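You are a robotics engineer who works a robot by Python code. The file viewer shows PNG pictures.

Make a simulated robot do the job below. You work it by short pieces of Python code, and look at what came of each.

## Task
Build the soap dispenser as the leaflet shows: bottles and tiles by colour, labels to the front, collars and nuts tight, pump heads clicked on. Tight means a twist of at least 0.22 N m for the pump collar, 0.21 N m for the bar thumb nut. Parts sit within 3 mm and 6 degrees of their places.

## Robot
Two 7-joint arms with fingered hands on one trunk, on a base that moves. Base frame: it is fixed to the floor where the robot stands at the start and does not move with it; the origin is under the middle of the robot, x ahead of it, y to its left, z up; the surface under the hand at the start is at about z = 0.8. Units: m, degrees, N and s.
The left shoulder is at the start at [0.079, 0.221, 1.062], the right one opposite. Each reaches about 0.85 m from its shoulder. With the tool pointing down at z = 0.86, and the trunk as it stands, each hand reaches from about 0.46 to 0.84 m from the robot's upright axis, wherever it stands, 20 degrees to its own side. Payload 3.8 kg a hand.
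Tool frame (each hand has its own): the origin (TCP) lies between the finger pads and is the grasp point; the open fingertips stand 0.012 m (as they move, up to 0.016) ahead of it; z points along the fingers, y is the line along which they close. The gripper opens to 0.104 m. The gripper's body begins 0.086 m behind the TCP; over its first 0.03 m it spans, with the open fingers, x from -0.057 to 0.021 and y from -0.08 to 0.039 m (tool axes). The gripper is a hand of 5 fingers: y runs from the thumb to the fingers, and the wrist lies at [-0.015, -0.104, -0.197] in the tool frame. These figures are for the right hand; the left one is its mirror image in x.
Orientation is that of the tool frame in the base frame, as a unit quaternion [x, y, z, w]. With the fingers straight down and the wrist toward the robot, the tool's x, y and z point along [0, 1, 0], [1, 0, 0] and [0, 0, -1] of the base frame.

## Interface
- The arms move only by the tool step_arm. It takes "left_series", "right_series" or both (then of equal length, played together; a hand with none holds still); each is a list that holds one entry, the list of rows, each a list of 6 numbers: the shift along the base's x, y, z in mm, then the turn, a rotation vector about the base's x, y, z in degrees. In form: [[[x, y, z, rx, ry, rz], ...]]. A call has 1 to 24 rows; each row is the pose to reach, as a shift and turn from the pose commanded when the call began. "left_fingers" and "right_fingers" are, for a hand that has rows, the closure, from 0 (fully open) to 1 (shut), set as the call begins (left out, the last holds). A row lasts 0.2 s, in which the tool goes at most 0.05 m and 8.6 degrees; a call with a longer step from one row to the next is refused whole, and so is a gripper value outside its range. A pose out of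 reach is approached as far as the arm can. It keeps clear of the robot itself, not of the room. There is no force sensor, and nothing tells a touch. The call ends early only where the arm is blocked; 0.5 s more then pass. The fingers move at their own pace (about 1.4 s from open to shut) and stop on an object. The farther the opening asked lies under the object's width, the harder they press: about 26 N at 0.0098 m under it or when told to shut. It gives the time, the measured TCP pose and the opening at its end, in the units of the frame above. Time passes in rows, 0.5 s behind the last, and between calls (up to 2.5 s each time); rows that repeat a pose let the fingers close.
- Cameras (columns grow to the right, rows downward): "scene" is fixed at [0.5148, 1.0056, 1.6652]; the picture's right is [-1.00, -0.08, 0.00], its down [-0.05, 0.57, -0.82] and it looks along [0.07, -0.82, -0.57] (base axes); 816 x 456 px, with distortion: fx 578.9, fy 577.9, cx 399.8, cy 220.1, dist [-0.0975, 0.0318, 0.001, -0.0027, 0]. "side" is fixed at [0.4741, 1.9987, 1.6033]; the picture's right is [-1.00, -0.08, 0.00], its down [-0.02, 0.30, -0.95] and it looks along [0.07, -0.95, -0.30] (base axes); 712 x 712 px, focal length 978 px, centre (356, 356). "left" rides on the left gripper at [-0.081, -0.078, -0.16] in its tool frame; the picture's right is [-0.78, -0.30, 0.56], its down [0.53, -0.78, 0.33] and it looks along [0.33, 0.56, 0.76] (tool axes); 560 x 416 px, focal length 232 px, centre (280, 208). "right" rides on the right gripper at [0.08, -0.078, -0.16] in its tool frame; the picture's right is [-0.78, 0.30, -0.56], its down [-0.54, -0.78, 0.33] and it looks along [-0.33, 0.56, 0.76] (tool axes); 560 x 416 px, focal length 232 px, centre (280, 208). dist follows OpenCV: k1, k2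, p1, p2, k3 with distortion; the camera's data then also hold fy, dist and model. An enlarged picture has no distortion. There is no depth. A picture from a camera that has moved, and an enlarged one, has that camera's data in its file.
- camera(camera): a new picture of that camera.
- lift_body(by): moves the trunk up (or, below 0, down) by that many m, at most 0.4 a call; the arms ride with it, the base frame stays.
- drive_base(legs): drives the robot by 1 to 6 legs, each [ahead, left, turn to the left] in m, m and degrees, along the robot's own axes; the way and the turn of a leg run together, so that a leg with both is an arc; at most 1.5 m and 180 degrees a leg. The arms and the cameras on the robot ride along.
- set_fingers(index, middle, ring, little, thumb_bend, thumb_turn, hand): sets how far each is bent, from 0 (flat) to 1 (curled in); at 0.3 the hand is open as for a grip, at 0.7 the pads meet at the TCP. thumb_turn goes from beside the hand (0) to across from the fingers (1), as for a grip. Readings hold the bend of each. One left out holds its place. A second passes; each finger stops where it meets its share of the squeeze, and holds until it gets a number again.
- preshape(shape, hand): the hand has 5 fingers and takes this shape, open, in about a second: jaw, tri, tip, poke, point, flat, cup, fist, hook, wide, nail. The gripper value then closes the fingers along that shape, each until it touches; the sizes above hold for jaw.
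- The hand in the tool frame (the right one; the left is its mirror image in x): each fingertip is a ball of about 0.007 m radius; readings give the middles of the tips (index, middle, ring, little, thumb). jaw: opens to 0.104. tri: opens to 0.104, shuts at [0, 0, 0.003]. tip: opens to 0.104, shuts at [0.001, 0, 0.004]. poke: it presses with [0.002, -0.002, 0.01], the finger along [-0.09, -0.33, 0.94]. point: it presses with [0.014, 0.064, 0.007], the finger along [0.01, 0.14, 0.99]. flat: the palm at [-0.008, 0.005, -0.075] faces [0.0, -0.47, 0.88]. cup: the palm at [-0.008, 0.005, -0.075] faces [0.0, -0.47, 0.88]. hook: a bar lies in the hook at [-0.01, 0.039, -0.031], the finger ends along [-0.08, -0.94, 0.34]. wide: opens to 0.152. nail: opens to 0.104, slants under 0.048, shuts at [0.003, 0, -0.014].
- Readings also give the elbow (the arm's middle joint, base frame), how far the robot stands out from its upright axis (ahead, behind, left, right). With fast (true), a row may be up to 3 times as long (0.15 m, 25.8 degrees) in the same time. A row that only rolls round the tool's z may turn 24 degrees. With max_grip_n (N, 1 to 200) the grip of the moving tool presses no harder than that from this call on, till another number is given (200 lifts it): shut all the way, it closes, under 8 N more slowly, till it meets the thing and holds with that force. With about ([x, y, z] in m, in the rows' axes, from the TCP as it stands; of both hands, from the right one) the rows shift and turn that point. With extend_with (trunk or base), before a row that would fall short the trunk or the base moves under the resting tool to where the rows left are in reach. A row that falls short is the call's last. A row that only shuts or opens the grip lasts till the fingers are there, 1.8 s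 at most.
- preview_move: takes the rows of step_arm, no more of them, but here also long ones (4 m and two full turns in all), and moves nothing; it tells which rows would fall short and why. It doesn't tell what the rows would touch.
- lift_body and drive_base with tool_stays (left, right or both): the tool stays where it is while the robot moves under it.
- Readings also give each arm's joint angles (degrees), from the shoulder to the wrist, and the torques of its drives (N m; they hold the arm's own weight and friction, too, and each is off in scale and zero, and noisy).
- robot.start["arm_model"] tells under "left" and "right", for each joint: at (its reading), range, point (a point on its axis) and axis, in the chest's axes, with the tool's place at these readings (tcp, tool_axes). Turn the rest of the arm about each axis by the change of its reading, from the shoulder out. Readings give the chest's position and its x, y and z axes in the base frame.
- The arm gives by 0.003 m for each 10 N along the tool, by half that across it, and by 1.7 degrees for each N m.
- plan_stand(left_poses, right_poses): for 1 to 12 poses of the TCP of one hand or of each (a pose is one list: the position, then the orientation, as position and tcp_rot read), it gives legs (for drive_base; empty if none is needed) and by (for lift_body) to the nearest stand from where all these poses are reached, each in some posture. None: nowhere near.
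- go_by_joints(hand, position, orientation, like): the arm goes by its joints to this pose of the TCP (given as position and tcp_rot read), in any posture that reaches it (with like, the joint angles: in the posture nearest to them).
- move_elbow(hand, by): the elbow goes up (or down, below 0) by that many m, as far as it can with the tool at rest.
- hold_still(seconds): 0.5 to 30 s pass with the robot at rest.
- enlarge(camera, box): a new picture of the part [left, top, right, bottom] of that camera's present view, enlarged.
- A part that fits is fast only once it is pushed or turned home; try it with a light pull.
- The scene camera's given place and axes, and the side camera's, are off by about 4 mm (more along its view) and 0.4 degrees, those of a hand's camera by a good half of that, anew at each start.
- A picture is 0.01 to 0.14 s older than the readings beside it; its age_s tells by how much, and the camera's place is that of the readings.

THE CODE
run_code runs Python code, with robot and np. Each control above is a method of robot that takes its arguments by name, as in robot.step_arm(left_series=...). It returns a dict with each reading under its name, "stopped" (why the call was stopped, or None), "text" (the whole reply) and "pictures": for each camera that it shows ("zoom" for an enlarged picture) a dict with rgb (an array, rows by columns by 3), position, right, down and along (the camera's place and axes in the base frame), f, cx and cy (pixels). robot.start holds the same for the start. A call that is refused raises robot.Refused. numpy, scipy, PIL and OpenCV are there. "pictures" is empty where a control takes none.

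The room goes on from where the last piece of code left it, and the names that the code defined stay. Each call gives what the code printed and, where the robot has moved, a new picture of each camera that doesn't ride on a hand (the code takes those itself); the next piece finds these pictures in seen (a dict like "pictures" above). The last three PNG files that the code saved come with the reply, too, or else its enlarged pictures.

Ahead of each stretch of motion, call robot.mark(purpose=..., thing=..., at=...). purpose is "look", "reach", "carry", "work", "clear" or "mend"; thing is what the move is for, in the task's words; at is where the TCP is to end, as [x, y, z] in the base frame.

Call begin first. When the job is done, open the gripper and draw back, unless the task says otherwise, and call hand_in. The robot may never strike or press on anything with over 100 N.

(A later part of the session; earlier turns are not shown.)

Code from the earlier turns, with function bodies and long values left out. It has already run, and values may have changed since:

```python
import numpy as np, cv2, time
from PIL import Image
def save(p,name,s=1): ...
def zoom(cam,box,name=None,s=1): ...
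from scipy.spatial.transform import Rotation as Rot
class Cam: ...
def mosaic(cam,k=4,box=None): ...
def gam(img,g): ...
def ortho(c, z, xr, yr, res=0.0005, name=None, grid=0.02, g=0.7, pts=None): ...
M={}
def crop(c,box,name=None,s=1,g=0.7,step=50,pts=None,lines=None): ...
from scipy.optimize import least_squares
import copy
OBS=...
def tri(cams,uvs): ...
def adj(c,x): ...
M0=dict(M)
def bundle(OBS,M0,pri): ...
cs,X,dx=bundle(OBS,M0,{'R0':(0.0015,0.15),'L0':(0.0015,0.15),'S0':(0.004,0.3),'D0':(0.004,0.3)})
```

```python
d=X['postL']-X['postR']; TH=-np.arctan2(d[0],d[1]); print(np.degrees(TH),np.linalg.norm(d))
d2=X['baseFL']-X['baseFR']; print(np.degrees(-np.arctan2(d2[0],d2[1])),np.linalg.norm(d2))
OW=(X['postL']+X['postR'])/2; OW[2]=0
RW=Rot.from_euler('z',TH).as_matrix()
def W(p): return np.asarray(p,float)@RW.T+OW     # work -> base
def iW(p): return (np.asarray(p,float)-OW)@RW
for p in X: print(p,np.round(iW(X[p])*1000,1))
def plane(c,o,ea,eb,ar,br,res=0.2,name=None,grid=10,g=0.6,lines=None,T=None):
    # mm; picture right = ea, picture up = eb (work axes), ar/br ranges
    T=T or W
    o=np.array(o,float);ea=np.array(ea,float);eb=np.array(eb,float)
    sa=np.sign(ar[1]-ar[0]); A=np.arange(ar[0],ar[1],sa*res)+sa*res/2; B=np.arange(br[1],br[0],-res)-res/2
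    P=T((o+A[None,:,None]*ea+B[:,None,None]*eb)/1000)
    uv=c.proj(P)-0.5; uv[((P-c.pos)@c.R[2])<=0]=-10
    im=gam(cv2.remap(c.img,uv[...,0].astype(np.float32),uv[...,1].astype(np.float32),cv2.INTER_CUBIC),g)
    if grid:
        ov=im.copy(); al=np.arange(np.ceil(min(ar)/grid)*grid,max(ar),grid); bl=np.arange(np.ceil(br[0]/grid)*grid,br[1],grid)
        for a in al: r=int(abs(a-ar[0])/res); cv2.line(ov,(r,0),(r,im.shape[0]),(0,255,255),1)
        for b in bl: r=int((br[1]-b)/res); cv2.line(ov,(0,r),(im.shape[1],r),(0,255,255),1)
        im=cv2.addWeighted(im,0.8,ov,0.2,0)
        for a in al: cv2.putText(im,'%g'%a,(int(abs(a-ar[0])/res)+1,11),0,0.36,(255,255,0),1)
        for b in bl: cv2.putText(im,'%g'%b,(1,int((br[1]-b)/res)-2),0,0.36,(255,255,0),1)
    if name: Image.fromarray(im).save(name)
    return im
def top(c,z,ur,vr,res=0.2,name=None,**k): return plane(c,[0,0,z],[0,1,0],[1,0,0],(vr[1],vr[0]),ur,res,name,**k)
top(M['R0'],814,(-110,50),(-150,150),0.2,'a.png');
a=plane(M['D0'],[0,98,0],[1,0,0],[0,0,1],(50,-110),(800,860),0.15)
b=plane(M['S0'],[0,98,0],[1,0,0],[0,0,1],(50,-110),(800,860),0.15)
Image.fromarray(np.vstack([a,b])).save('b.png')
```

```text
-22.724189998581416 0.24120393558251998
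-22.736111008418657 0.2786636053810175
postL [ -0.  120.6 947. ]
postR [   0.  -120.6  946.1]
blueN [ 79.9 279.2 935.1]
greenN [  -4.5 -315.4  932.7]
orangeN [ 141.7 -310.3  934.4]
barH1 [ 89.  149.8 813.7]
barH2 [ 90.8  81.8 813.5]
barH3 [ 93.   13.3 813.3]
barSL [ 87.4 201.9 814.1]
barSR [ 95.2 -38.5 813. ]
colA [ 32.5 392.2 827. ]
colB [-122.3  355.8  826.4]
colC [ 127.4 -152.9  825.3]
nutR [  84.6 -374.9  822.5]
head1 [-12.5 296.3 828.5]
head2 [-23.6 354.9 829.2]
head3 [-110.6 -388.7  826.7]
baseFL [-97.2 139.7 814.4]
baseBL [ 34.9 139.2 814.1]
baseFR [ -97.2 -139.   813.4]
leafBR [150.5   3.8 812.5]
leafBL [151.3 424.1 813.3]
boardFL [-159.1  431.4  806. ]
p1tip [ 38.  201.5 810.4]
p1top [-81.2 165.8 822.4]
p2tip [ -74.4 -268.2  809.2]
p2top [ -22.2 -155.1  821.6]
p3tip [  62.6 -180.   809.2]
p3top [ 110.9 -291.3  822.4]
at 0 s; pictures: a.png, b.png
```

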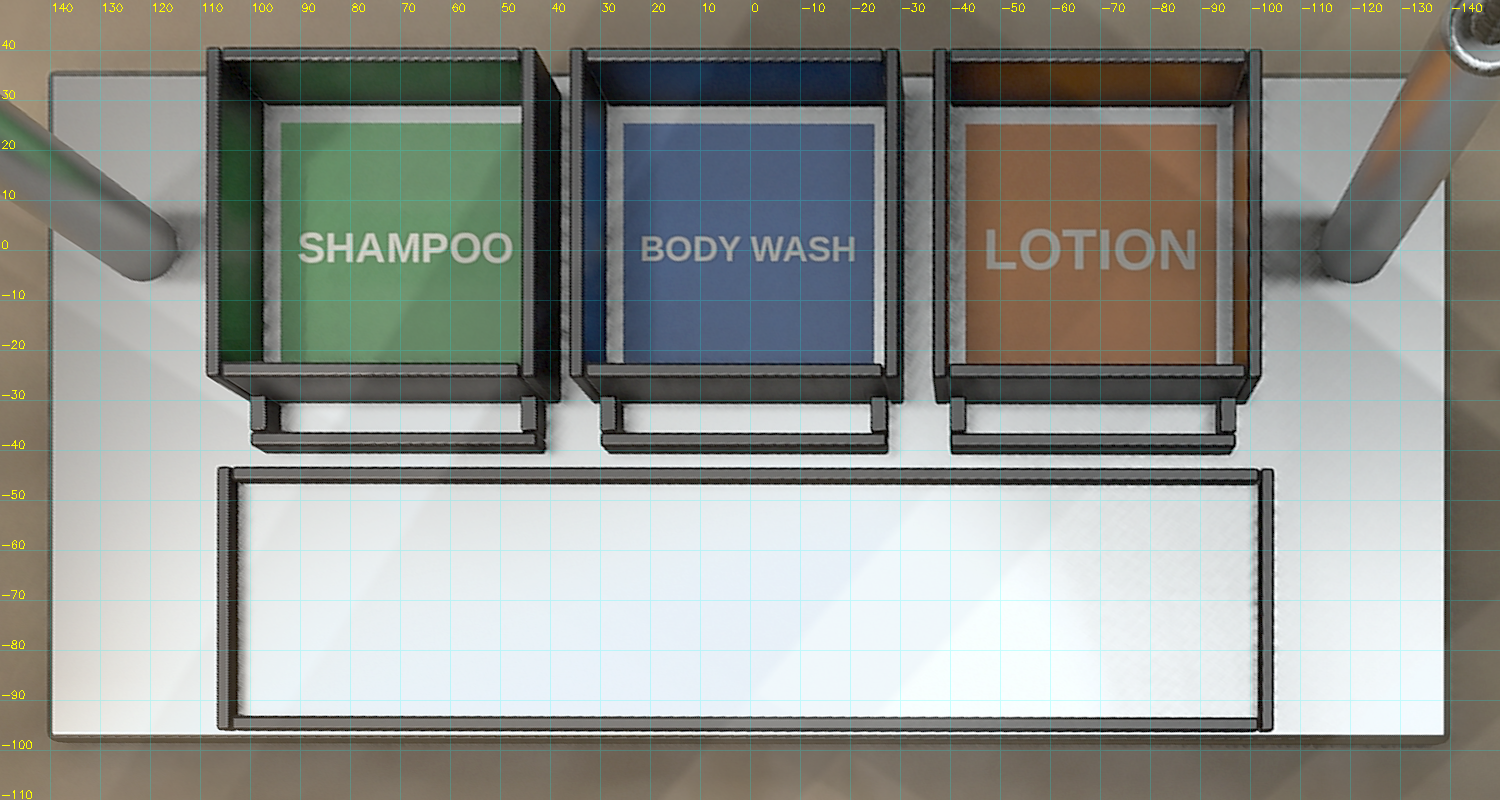

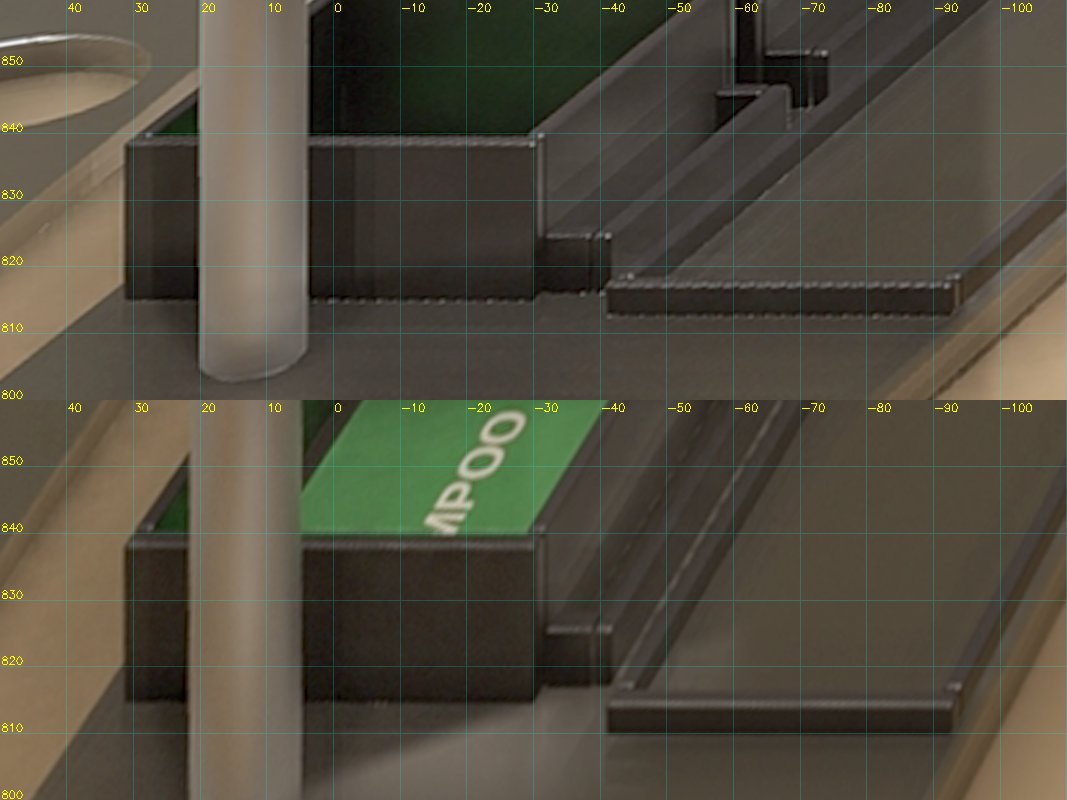

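```python
T2={
'tB_L':{'L0':(542.5,777),'S0':(928,1161),'D0':(923,826)},
'tB_R':{'L0':(684,737),'S0':(988,1090),'D0':(984,787),'R0':(78,708)},
'tG_L':{'L0':(341,836),'S0':(819,1295),'D0':(819,899)},
'tG_R':{'L0':(459,802),'S0':(885,1217),'D0':(883,860)},
'tO_L':{'L0':(171,886),'S0':(700,1439),'D0':(707,981)},
'tO_R':{'L0':(271,858),'S0':(771,1355),'D0':(776,937)},
'nutL':{'S0':(668,458),'R0':(1555,1072)},
}
for p,o in T2.items():
    P=tri([M[k] for k in o],list(o.values())); print(p,np.round(iW(P)*1000,1),[round(float(np.linalg.norm(M[k].proj(P)-uv)),1) for k,uv in o.items()])
a=top(M['L0'],832,(-110,-55),(180,420),0.16)
b=top(M['S0'],832,(-110,-55),(180,420),0.16)
c=plane(M['L0'],[-83,0,0],[0,1,0],[0,0,1],(420,180),(795,845),0.16)
Image.fromarray(np.vstack([a,b,c])).save('a.png')
a=plane(M['D0'],[0,254,0],[1,0,0],[0,0,1],(-50,-115),(795,850),0.1)
b=plane(M['S0'],[0,254,0],[1,0,0],[0,0,1],(-50,-115),(795,850),0.1)
Image.fromarray(np.hstack([a,b])).save('b.png')
```

```text
tB_L [-79.7 243.7 836.1] [0.9, 0.6, 1.1]
tB_R [-79.7 196.8 834.3] [0.1, 0.8, 0.2, 1.3]
tG_L [-79.7 321.6 836.7] [0.9, 0.9, 1.7]
tG_R [-79.3 274.7 834.4] [0.6, 0.6, 0.3]
tO_L [-79.6 399.3 837. ] [0.8, 1.6, 1.6]
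tO_R [-79.4 352.8 834.9] [0.1, 0.7, 0.5]
nutL [ 286.5 -159.3  822.6] [2.1, 2.1]
at 0 s; pictures: a.png, b.png
```

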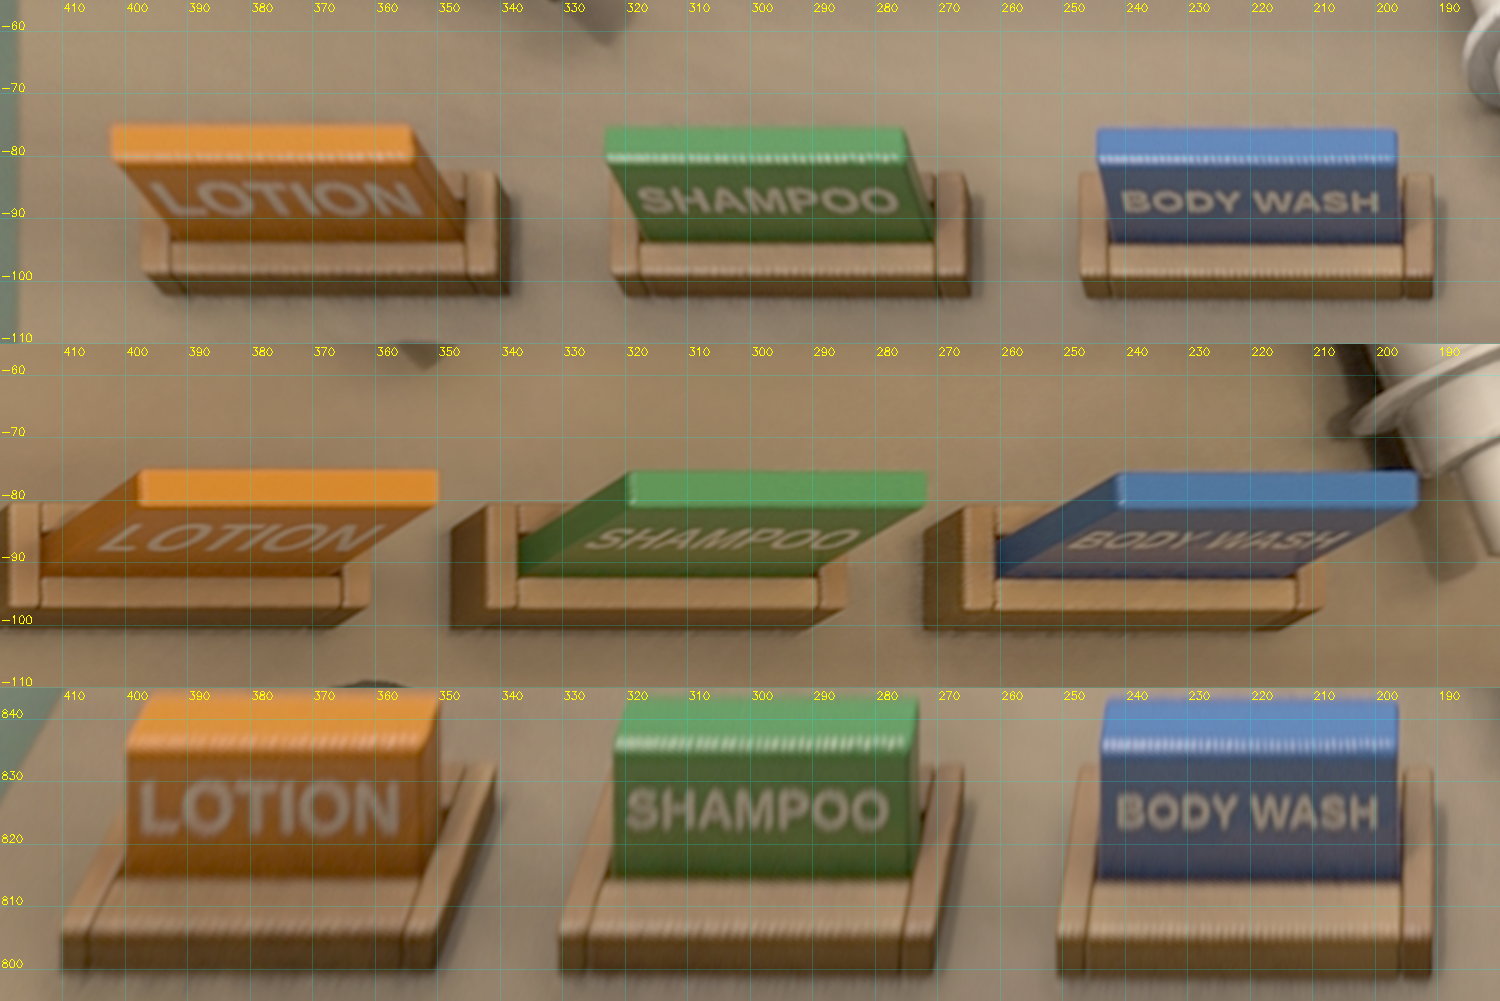

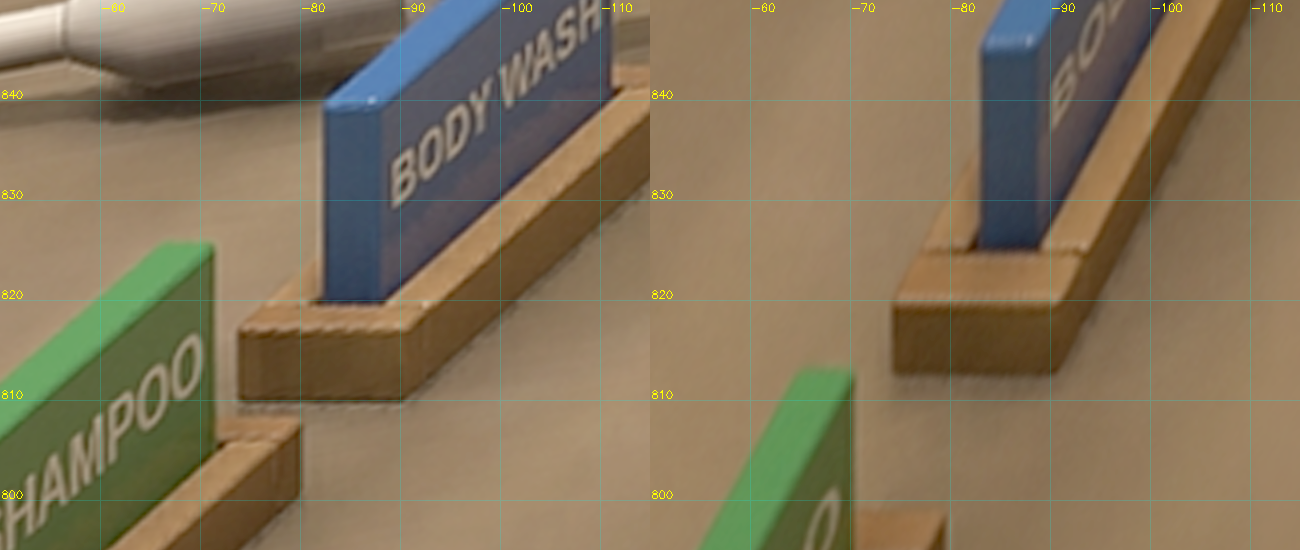

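```python
M['D0h']=adj(mosaic('side',5,[350,180,560,360]),dx['D0'])
M['S0h']=adj(mosaic('scene',5,[385,15,560,260]),dx['S0'])
ST=robot.start
def pose(r,h): return np.array(r[h+'_position'],float),Rot.from_quat(r[h+'_tcp_rot'])
def tips(r,h):
    p,R=pose(r,h); return p+R.apply(np.array(r[h+'_fingertips']))
def circ(P,r,n=(0,0,1),N=48):
    n=np.array(n,float);n/=np.linalg.norm(n); a=np.cross(n,[1,0,0] if abs(n[0])<0.9 else [0,1,0]); a/=np.linalg.norm(a); b=np.cross(n,a)
    t=np.linspace(0,2*np.pi,N+1); return np.array(P)+r*(np.outer(np.cos(t),a)+np.outer(np.sin(t),b))
def ball(c,P,r): return circ(P,r,np.array(P)-c.pos)
for k,n in (('D0h','a.png'),('S0h','b.png')):
    c=M[k]; L=[ball(c,P,0.007) for h in ('left','right') for P in tips(ST,h)]
    crop(c,[0,0,c.img.shape[1],c.img.shape[0]],n,s=1.3,g=0.5,lines=L,pts=[pose(ST,h)[0] for h in ('left','right')],step=100)
c=M['R0']; crop(c,[1100,850,1900,1750],'c.png',g=0.5,lines=[ball(c,P,0.007) for P in tips(ST,'right')],pts=[pose(ST,'right')[0]],step=100);
```

```text
at 0 s; pictures: a.png, b.png, c.png
```

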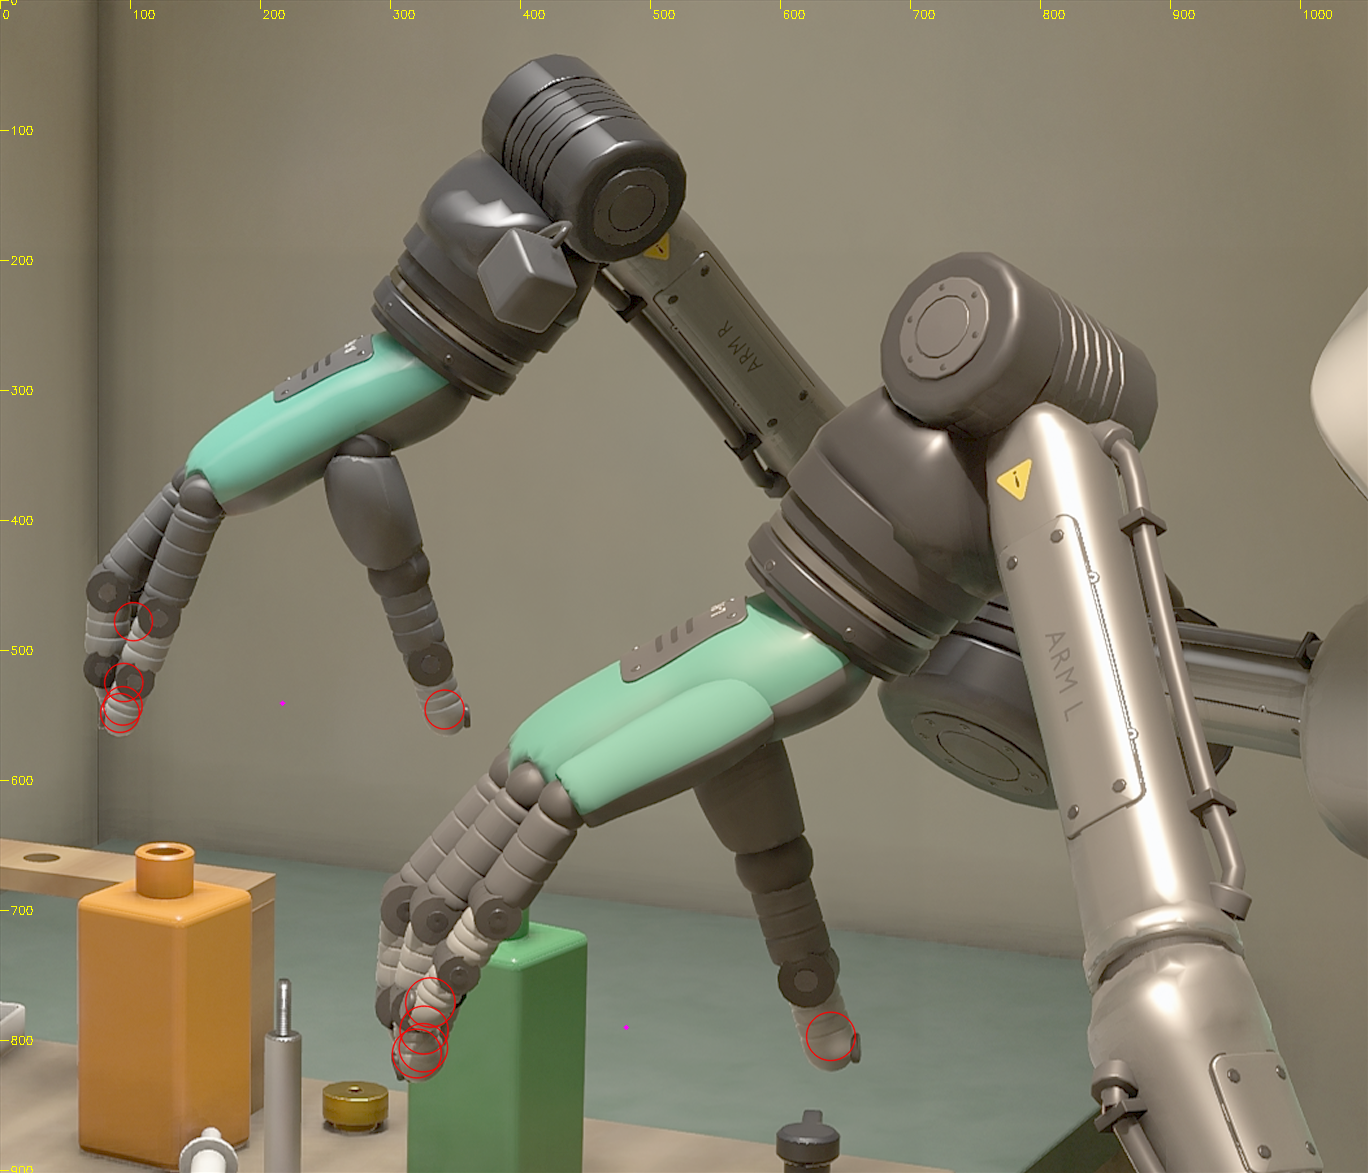

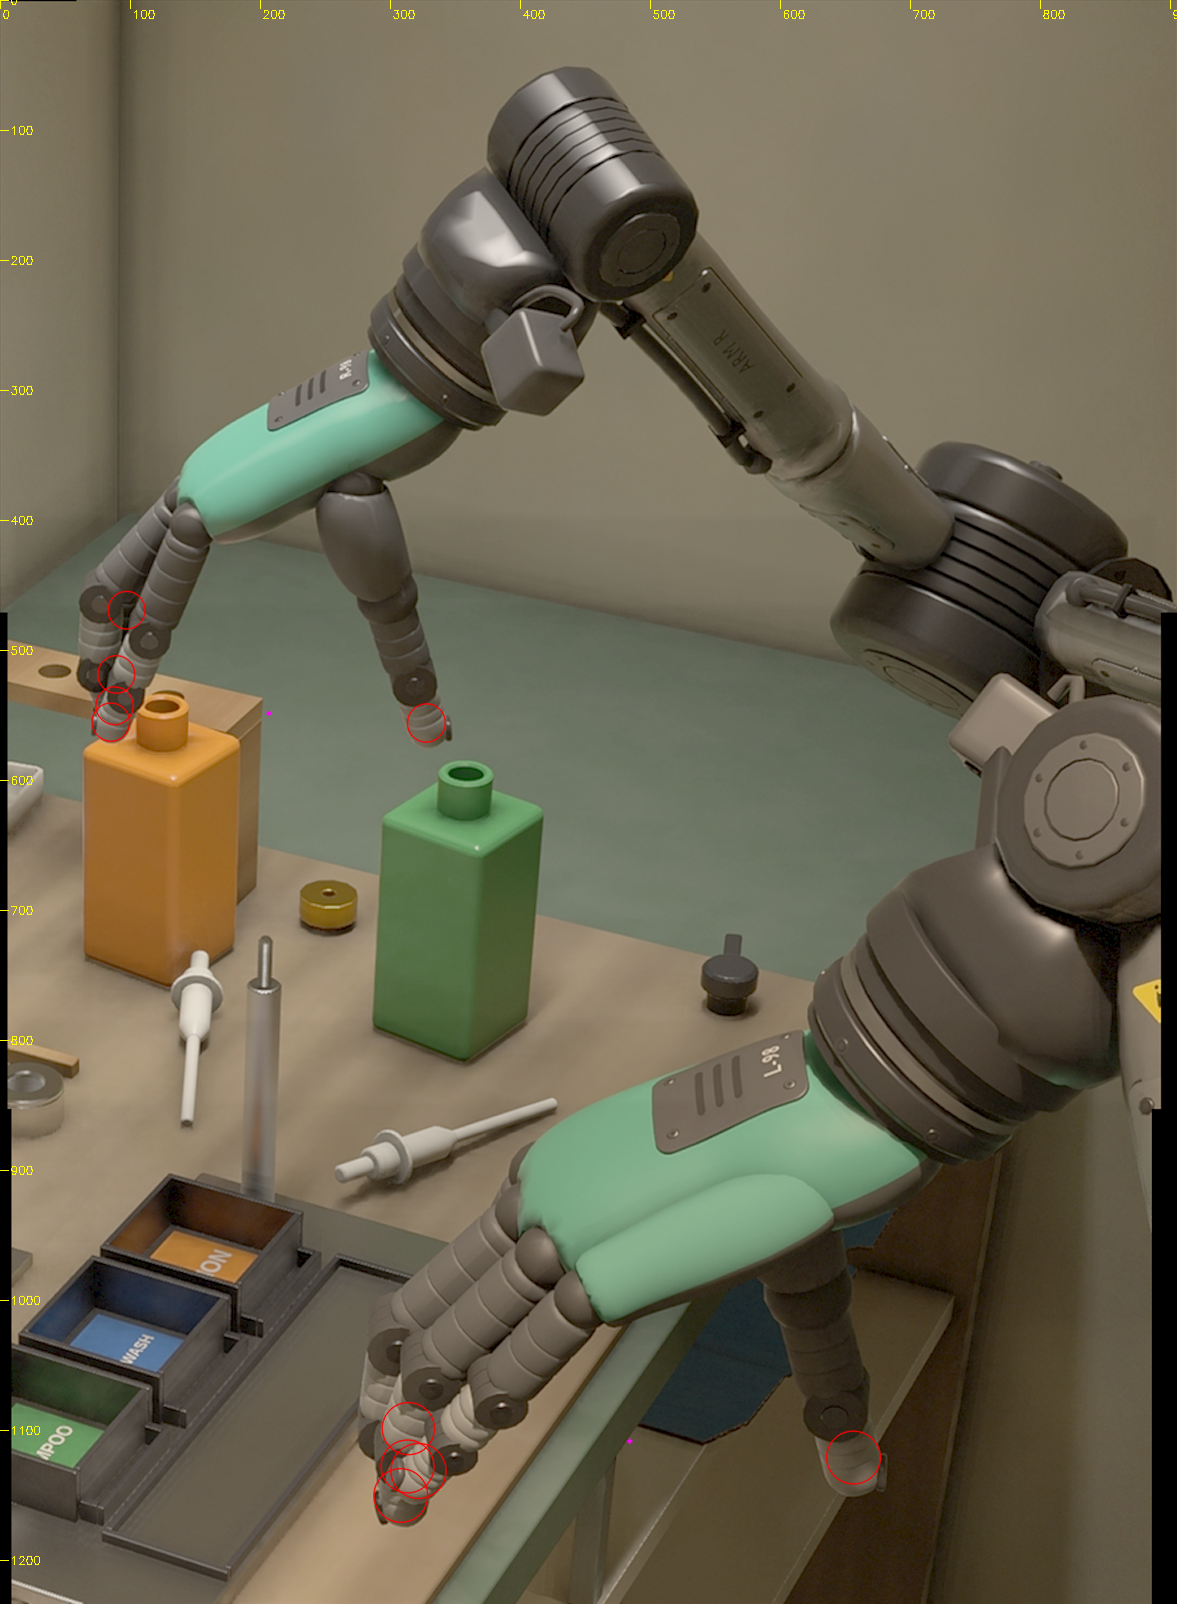

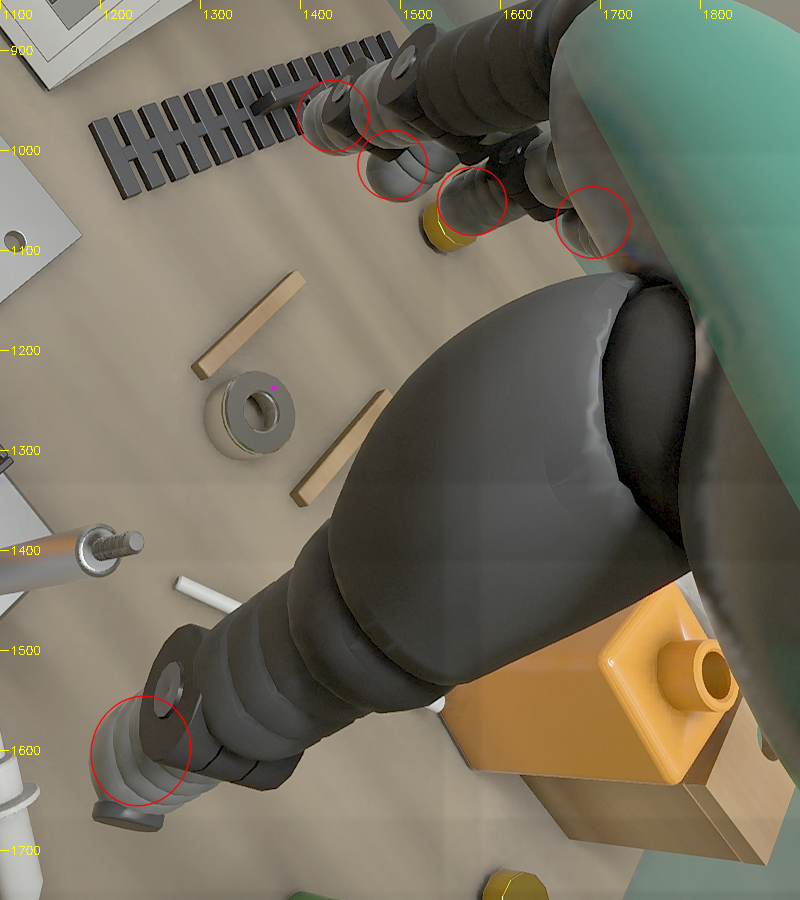

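```python
T3={
'trayA':{'S0':(745,403),'D0':(680,372)},
'trayB':{'S0':(820,418),'D0':(766,384)},
'trayC':{'S0':(964,250),'D0':(920,264)},
'trayD':{'S0':(895,237),'D0':(839,256)},
'gridA':{'R0':(1224,1047),'S0':(799,658),'D0':(758,554)},
'gridB':{'R0':(1189,974),'S0':(735,685),'D0':(686,570)},
'rackA':{'S0':(790,136),'D0':(726,117)},
'rackB':{'S0':(1168,184),'D0':(1150,146),'R0':(1867,1715)},
'leafTR':{'R0':(1793,415)},
}
del T3['leafTR']
for p,o in T3.items():
    P=tri([M[k] for k in o],list(o.values())); print(p,np.round(iW(P)*1000,1),[round(float(np.linalg.norm(M[k].proj(P)-uv)),1) for k,uv in o.items()])
top(M['S0'],807,(-170,340),(-450,0),0.4,'a.png',grid=20);
top(M['R0'],811,(-170,340),(-450,0),0.4,'b.png',grid=20);
```

```text
trayA [ 282.9 -224.2  823. ] [0.4, 0.4]
trayB [ 243.7 -232.1  820.6] [0.2, 0.3]
trayC [ 264.2 -422.   824.1] [0.5, 0.6]
trayD [ 306.1 -419.7  823.3] [0.1, 0.2]
gridA [148.6 -50.6 811.5] [1.5, 1.9, 0.6]
gridB [161.  -16.7 811.9] [10.1, 4.5, 5.9]
rackA [ 330.1 -354.1  904.6] [0.2, 0.2]
rackB [ 131.1 -393.6  905. ] [0.4, 0.8, 1.6]
at 0 s; pictures: a.png, b.png
```

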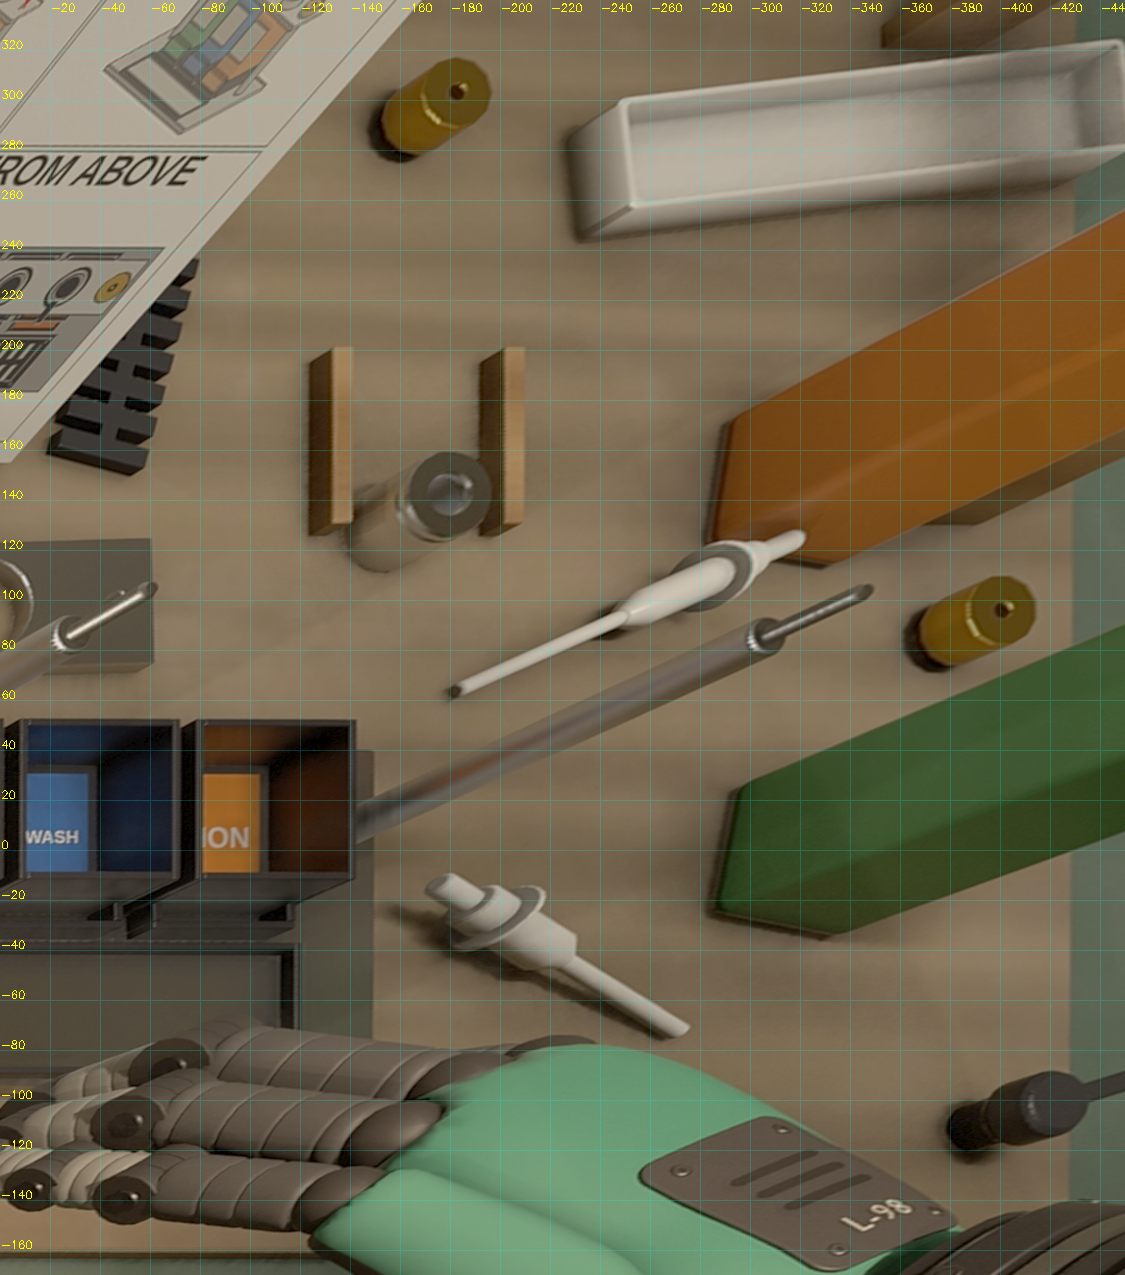

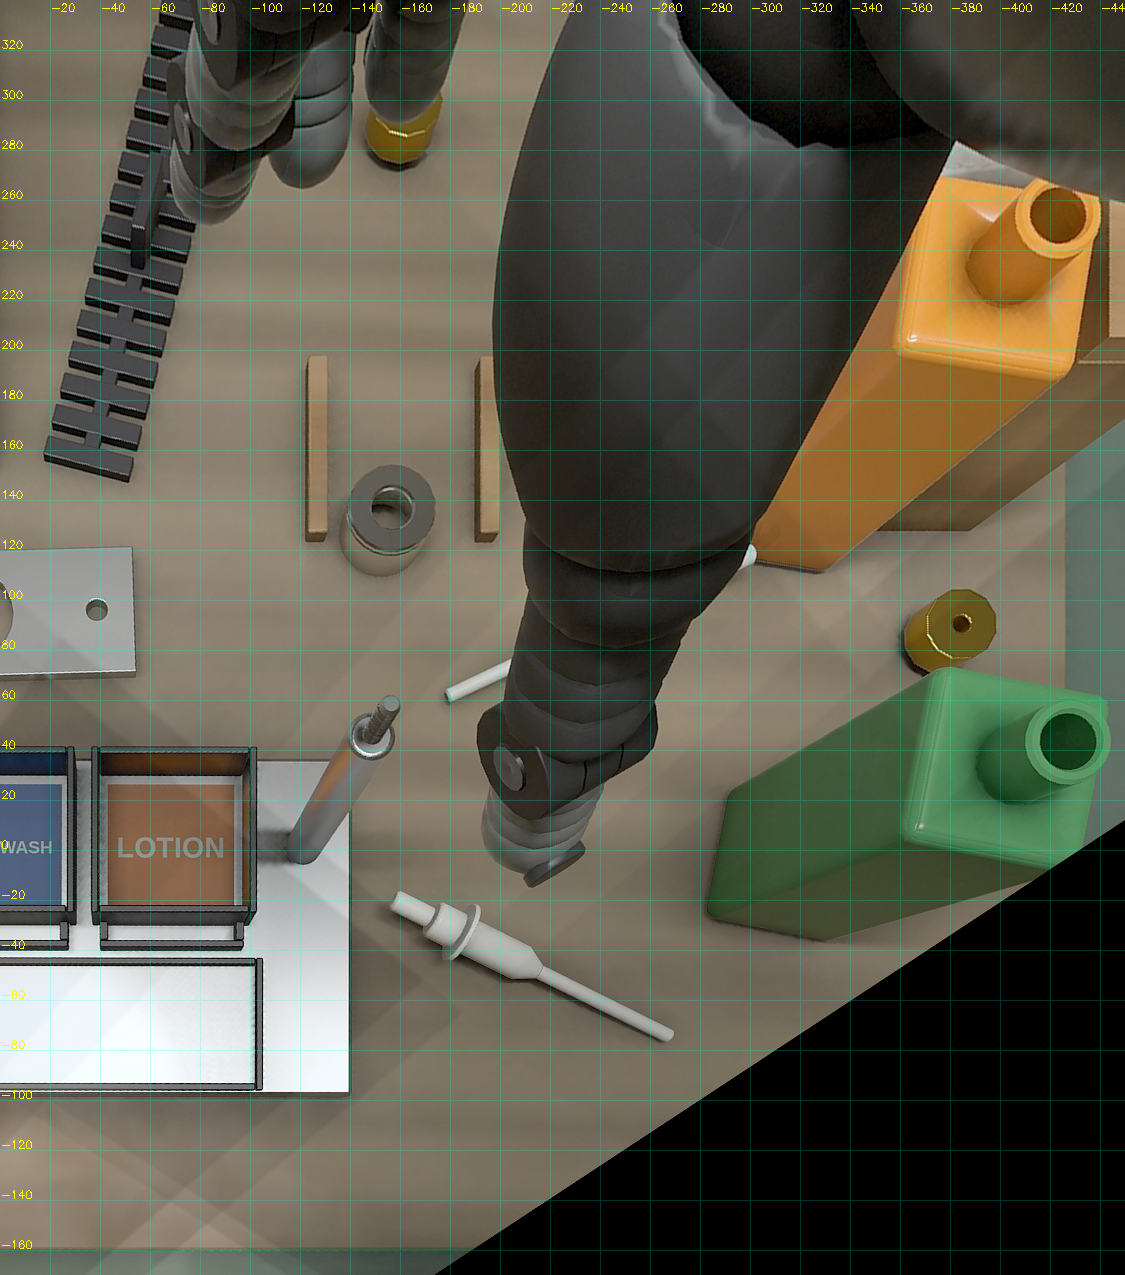

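```python
AM=ST['arm_model']
def rotm(a,t):
    K=np.array([[0,-a[2],a[1]],[a[2],0,-a[0]],[-a[1],a[0],0]]); return np.eye(3)+np.sin(t)*K+(1-np.cos(t))*K@K
KIN={}
for h in ('left','right'):
    m=AM[h]; ax=np.array(m['axis']); ax/=np.linalg.norm(ax,axis=1)[:,None]
    u,_,vt=np.linalg.svd(np.array(m['tool_axes']).T)
    KIN[h]=dict(at=np.radians(m['at']),lo=np.radians(np.array(m['range'])[:,0]),hi=np.radians(np.array(m['range'])[:,1]),pt=np.array(m['point']),ax=ax,tcp=np.array(m['tcp']),R=u@vt)
def fk(h,q,jac=False):
    k=KIN[h]; R=np.eye(3); t=np.zeros(3); P=[];A=[]
    for i in range(7):
        P.append(R@k['pt'][i]+t); A.append(R@k['ax'][i])
        Ri=rotm(k['ax'][i],q[i]-k['at'][i]); t=R@(k['pt'][i]-Ri@k['pt'][i])+t; R=R@Ri
    p=R@k['tcp']+t; Rt=R@k['R']; P=np.array(P);A=np.array(A)
    if jac: return p,Rt,P,np.vstack([np.cross(A,p-P).T,A.T])
    return p,Rt,P
def ik(h,p,R,q0,it=60,center=0.15):
    k=KIN[h]; q=q0.copy(); mid=(k['lo']+k['hi'])/2; half=(k['hi']-k['lo'])/2
    for i in range(it):
        pp,RR,P,J=fk(h,q,True); e=np.r_[p-pp,0.25*Rot.from_matrix(R@RR.T).as_rotvec()]; J[3:]*=0.25
        Jp=J.T@np.linalg.inv(J@J.T+1e-4*np.eye(6)); g=-((q-mid)/half)**5/half*(center if i<it-10 else 0)
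        dq=Jp@e+(np.eye(7)-Jp@J)@g; n=np.abs(dq).max()
        if n>0.3: dq*=0.3/n
        q=np.clip(q+dq,k['lo'],k['hi'])
        if n<1e-4 and np.linalg.norm(e)<1e-4: break
    pp,RR,P=fk(h,q); e=np.r_[p-pp,0.25*Rot.from_matrix(R@RR.T).as_rotvec()]
    return q,np.linalg.norm(e),np.degrees(np.minimum(q-k['lo'],k['hi']-q).min()),P
DOWN=Rot.from_matrix(np.array([[0,1,0],[1,0,0],[0,0,-1]]).T)
RWr=Rot.from_matrix(RW)
def ori(yaw=0,pitch=0,roll=0):
    # yaw about z from the work frame; pitch>0: fingers point ahead (toward tool y); roll>0: fingers point to the left
    return RWr*Rot.from_euler('z',yaw,degrees=True)*Rot.from_euler('x',roll,degrees=True)*Rot.from_euler('y',-pitch,degrees=True)*DOWN
def Wm(u,v=None,z=None): return W(np.array([u,v,z] if v is not None else u,float)/1000)
CH0=np.array(ST['chest position']); CA0=np.array(ST['chest axes']).T
def chest(u,v,hd,dz):
    R=(RWr*Rot.from_euler('z',hd,degrees=True)).as_matrix(); return Wm(u,v,0)+R@CH0+[0,0,dz],R@CA0
print(iW([0,0,0])*1000)
def reach(h,ch,p,R,q0=None):
    k=KIN[h]; q,e,m,P=ik(h,ch[1].T@(p-ch[0]),ch[1].T@R.as_matrix(),k['at'] if q0 is None else q0); return q,e,m,P@ch[1].T+ch[0]
for st in [(-627,-75,22.7,0),(-627,-75,22.7,0.2),(-560,0,0,0.1),(-560,0,0,0.2),(-560,0,0,0.3),(-500,0,0,0.2)]:
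    ch=chest(*st); print(st)
    for h,P in [('right',(0,0,930)),('right',(0,68,930)),('right',(0,-120,940)),('left',(0,0,930)),('left',(-80,376,830)),('left',(-34,-68,845)),('right',(274,-290,815)),('right',(286,-159,818)),('right',(-110,-388,822))]:
        s=''
        for yaw in range(-120,181,15):
            y=yaw if h=='right' else -yaw
            q,e,m,_=reach(h,ch,Wm(P),ori(y)); s+=' %3s'%('%d'%m if e<2e-3 else '.')
        print('  %-5s %-18s'%(h,P),s)
print(' '*26,''.join(' %3d'%y for y in range(-120,181,15)))
```

```text
[-626.9976  -75.2811    0.    ]
(-627, -75, 22.7, 0)
  right (0, 0, 930)           .   .   0   4   8  10  13  17  23  30  35  16   .   .   .   .   .   .   .   .   .
  right (0, 68, 930)          .   .   .   1   6  10  13  18  24  31  37  20   0   .   .   .   .   .   .   .   .
  right (0, -120, 940)        .   0   2   4   6   7  10  16  23  30  23   3   .   .   .   .   .   .   .   .   .
  left  (0, 0, 930)           .   .   .   .   .   0   8  14  18  20  20  17  12   .   .   .   .   .   .   .   .
  left  (-80, 376, 830)       4   6  11  16  23  31  39  45  48  47  42  35  27   .   .   .   .   .   .   .   .
  left  (-34, -68, 845)       .   .   .   .   .   .   2   8  13  16  17  17  13   7   .   .   .   .   .   .   .
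  right (274, -290, 815)      .   .   .   .   .   .   .   .   .   .   .   .   .   .   .   .   .   .   .   .   .
  right (286, -159, 818)      .   .   .   .   .   .   .   .   .   .   .   .   .   .   .   .   .   .   .   .   .
  right (-110, -388, 822)     .   .   8  15  10   7   6   7  10  10   .   .   .   .   .   .   .   .   .   .   .
(-627, -75, 22.7, 0.2)
  right (0, 0, 930)           .   2   6   9  13  17  23  23  19  20  26  19   .   .   .   .   .   .   .   .   .
  right (0, 68, 930)          .   .   .  10  14  19  24  27  23  22  26  25   1   .   .   .   .   .   .   .   .
  right (0, -120, 940)        4   6   8   9  11  16  22  18  18  23  29   5   .   .   .   .   .   .   .   .   .
  left  (0, 0, 930)           .   .   .   .   .   .   6  12  16  18  18  15   6   .   .   .   .   .   .   .   .
  left  (-80, 376, 830)       .   .  31  37  44  49  53  55  54  51  38   .   .   .   .   .   .   .   .   .   .
  left  (-34, -68, 845)       .   .   .   .   .   .   .   2   7  10  11   9   .   .   .   .   .   .   .   .   .
  right (274, -290, 815)      .   .   .   .   .   .   .   .   .   .   .   .   .   .   .   .   .   .   .   .   .
  right (286, -159, 818)      .   .   .   .   .   .   .   .   .   .   .   .   .   .   .   .   .   .   .   .   .
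  right (-110, -388, 822)    16  19  24  23  15   8   0   .   .   4  28   .   .   .   .   .   .   .   .   .   .
(-560, 0, 0, 0.1)
  right (0, 0, 930)           .   1   6   9  13  16  21  26  32  33  35  14   .   .   .   .   .   .   .   .   .
  right (0, 68, 930)          .   .   0   6  11  15  21  27  34  34  38  20   .   .   .   .   .   .   .   .   .
  right (0, -120, 940)        4   7   9  11  13  15  20  27  29  30  19   .   .   .   .   .   .   .   .   .   .
  left  (0, 0, 930)           .   1   4   7   9  10  14  19  26  34  40  43  46  43  38  31  24  16   8   .   .
  left  (-80, 376, 830)       2   3   6  13  23  22  21  22  25  29  35  41  48  47  33  22  15   9   6   4   4
  left  (-34, -68, 845)       .   .   1   4   5   9  13  20  28  36  43  45  45  44  40  36  31  24  15   .   .
  right (274, -290, 815)      .   .   .   .   .   .   .   .   .   .   .   .   .   .   .   .   .   .   .   .   .
  right (286, -159, 818)      .   .   .   .   .   .   .   .   .   .   .   .   .   .   .   .   .   .   .   .   .
  right (-110, -388, 822)     4   6  10  17  18  16  16  18  21  12   .   .   .   .   .   .   .   .   .   .   .
(-560, 0, 0, 0.2)
  right (0, 0, 930)           .   3   7  11  15  20  26  23  20  21  28  15   .   .   .   .   .   .   .   .   .
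  right (0, 68, 930)          .   .   .   4  11  17  23  28  24  23  28  22   .   .   .   .   .   .   .   .   .
  right (0, -120, 940)        6   8  10  12  15  20  22  18  18  24  21   0   .   .   .   .   .   .   .   .   .
  left  (0, 0, 930)           .   0   2   4   7  11  17  24  33  42  45  48  52  49  45  37  29  21  12   .   .
  left  (-80, 376, 830)       5   9  14  22  32  34  33  33  36  40  46  52  52  51  39  29  21  15  12  10   4
  left  (-34, -68, 845)       .   .   .   4  11  15  20  28  34  38  41  43  43  41  37  31  24  13   .   .   .
  right (274, -290, 815)      .   .   .   .   .   .   .   .   .   .   .   .   .   .   .   .   .   .   .   .   .
  right (286, -159, 818)      .   .   .   .   .   .   .   .   .   .   .   .   .   .   .   .   .   .   .   .   .
  right (-110, -388, 822)    12  15  20  13   7   3   1   3  11  18   .   .   .   .   .   .   .   .   .   .   .
(-560, 0, 0, 0.3)
  right (0, 0, 930)           .   .   5  14  21  27  21  15  11  11  19  17   .   .   .   .   .   .   .   .   .
  right (0, 68, 930)          .   .   .   .   4  12  19  20  15  14  19  23   .   .   .   .   .   .   .   .   .
  right (0, -120, 940)        8  11  14  17  22  20  13   8   8  14  24   2   .   .   .   .   .   .   .   .   .
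  left  (0, 0, 930)           .   .   5  12  14  19  26  34  43  46  48  49  48  45  40  34  25   .   .   .   .
  left  (-80, 376, 830)      15  19  25  32  42  51  50  50  53  57  63  58  56  52  41  32  14   .   .   .   .
  left  (-34, -68, 845)       .   .   .   .   .   9  17  23  29  33  35  37  36  33  28  18   .   .   .   .   .
  right (274, -290, 815)      .   .   .   .   .   .   .   .   .   .   .   .   .   .   .   .   .   .   .   .   .
  right (286, -159, 818)      .   .   .   .   .   .   .   .   .   .   .   .   .   .   .   .   .   .   .   .   .
  right (-110, -388, 822)    23  25  17   8   1   .   .   .   4  24   .   .   .   .   .   .   .   .   .   .   .
(-500, 0, 0, 0.2)
  right (0, 0, 930)           5   7   9  12  13  16  21  22  17  16  21  24   2   .   .   .   .   .   .   .   .
  right (0, 68, 930)          .   2   5   9  12  16  21  27  22  19  21  31   9   .   .   .   .   .   .   .   .
  right (0, -120, 940)        9  11  12  12  12  15  20  15  14  19  24   5   .   .   .   .   .   .   .   .   .
  left  (0, 0, 930)           .   0   6   6   6   6  11  18  27  31  31  34  38  44  47  40  32  25  19  13   8
  left  (-80, 376, 830)       5   9  14  22  25  23  22  24  26  30  35  41  38  40  44  39  29  22  17  13  11
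  left  (-34, -68, 845)       .   1   1   2   4   8  13  21  30  40  42  43  46  47  44  40  35  29  23  15   5
  right (274, -290, 815)      .   .   .   .   .   .   .   .   .   .   .   .   .   .   .   .   .   .   .   .   .
  right (286, -159, 818)      .   .   .   .   .   .   .   .   .   .   .   .   .   .   .   .   .   .   .   .   .
  right (-110, -388, 822)    12  15  18  10   3   .   .   .   .   7   .   .   .   .   .   .   .   .   .   .   .
                            -120 -105 -90 -75 -60 -45 -30 -15   0  15  30  45  60  75  90 105 120 135 150 165 180
at 0 s; pictures: none, as the robot has not moved
```

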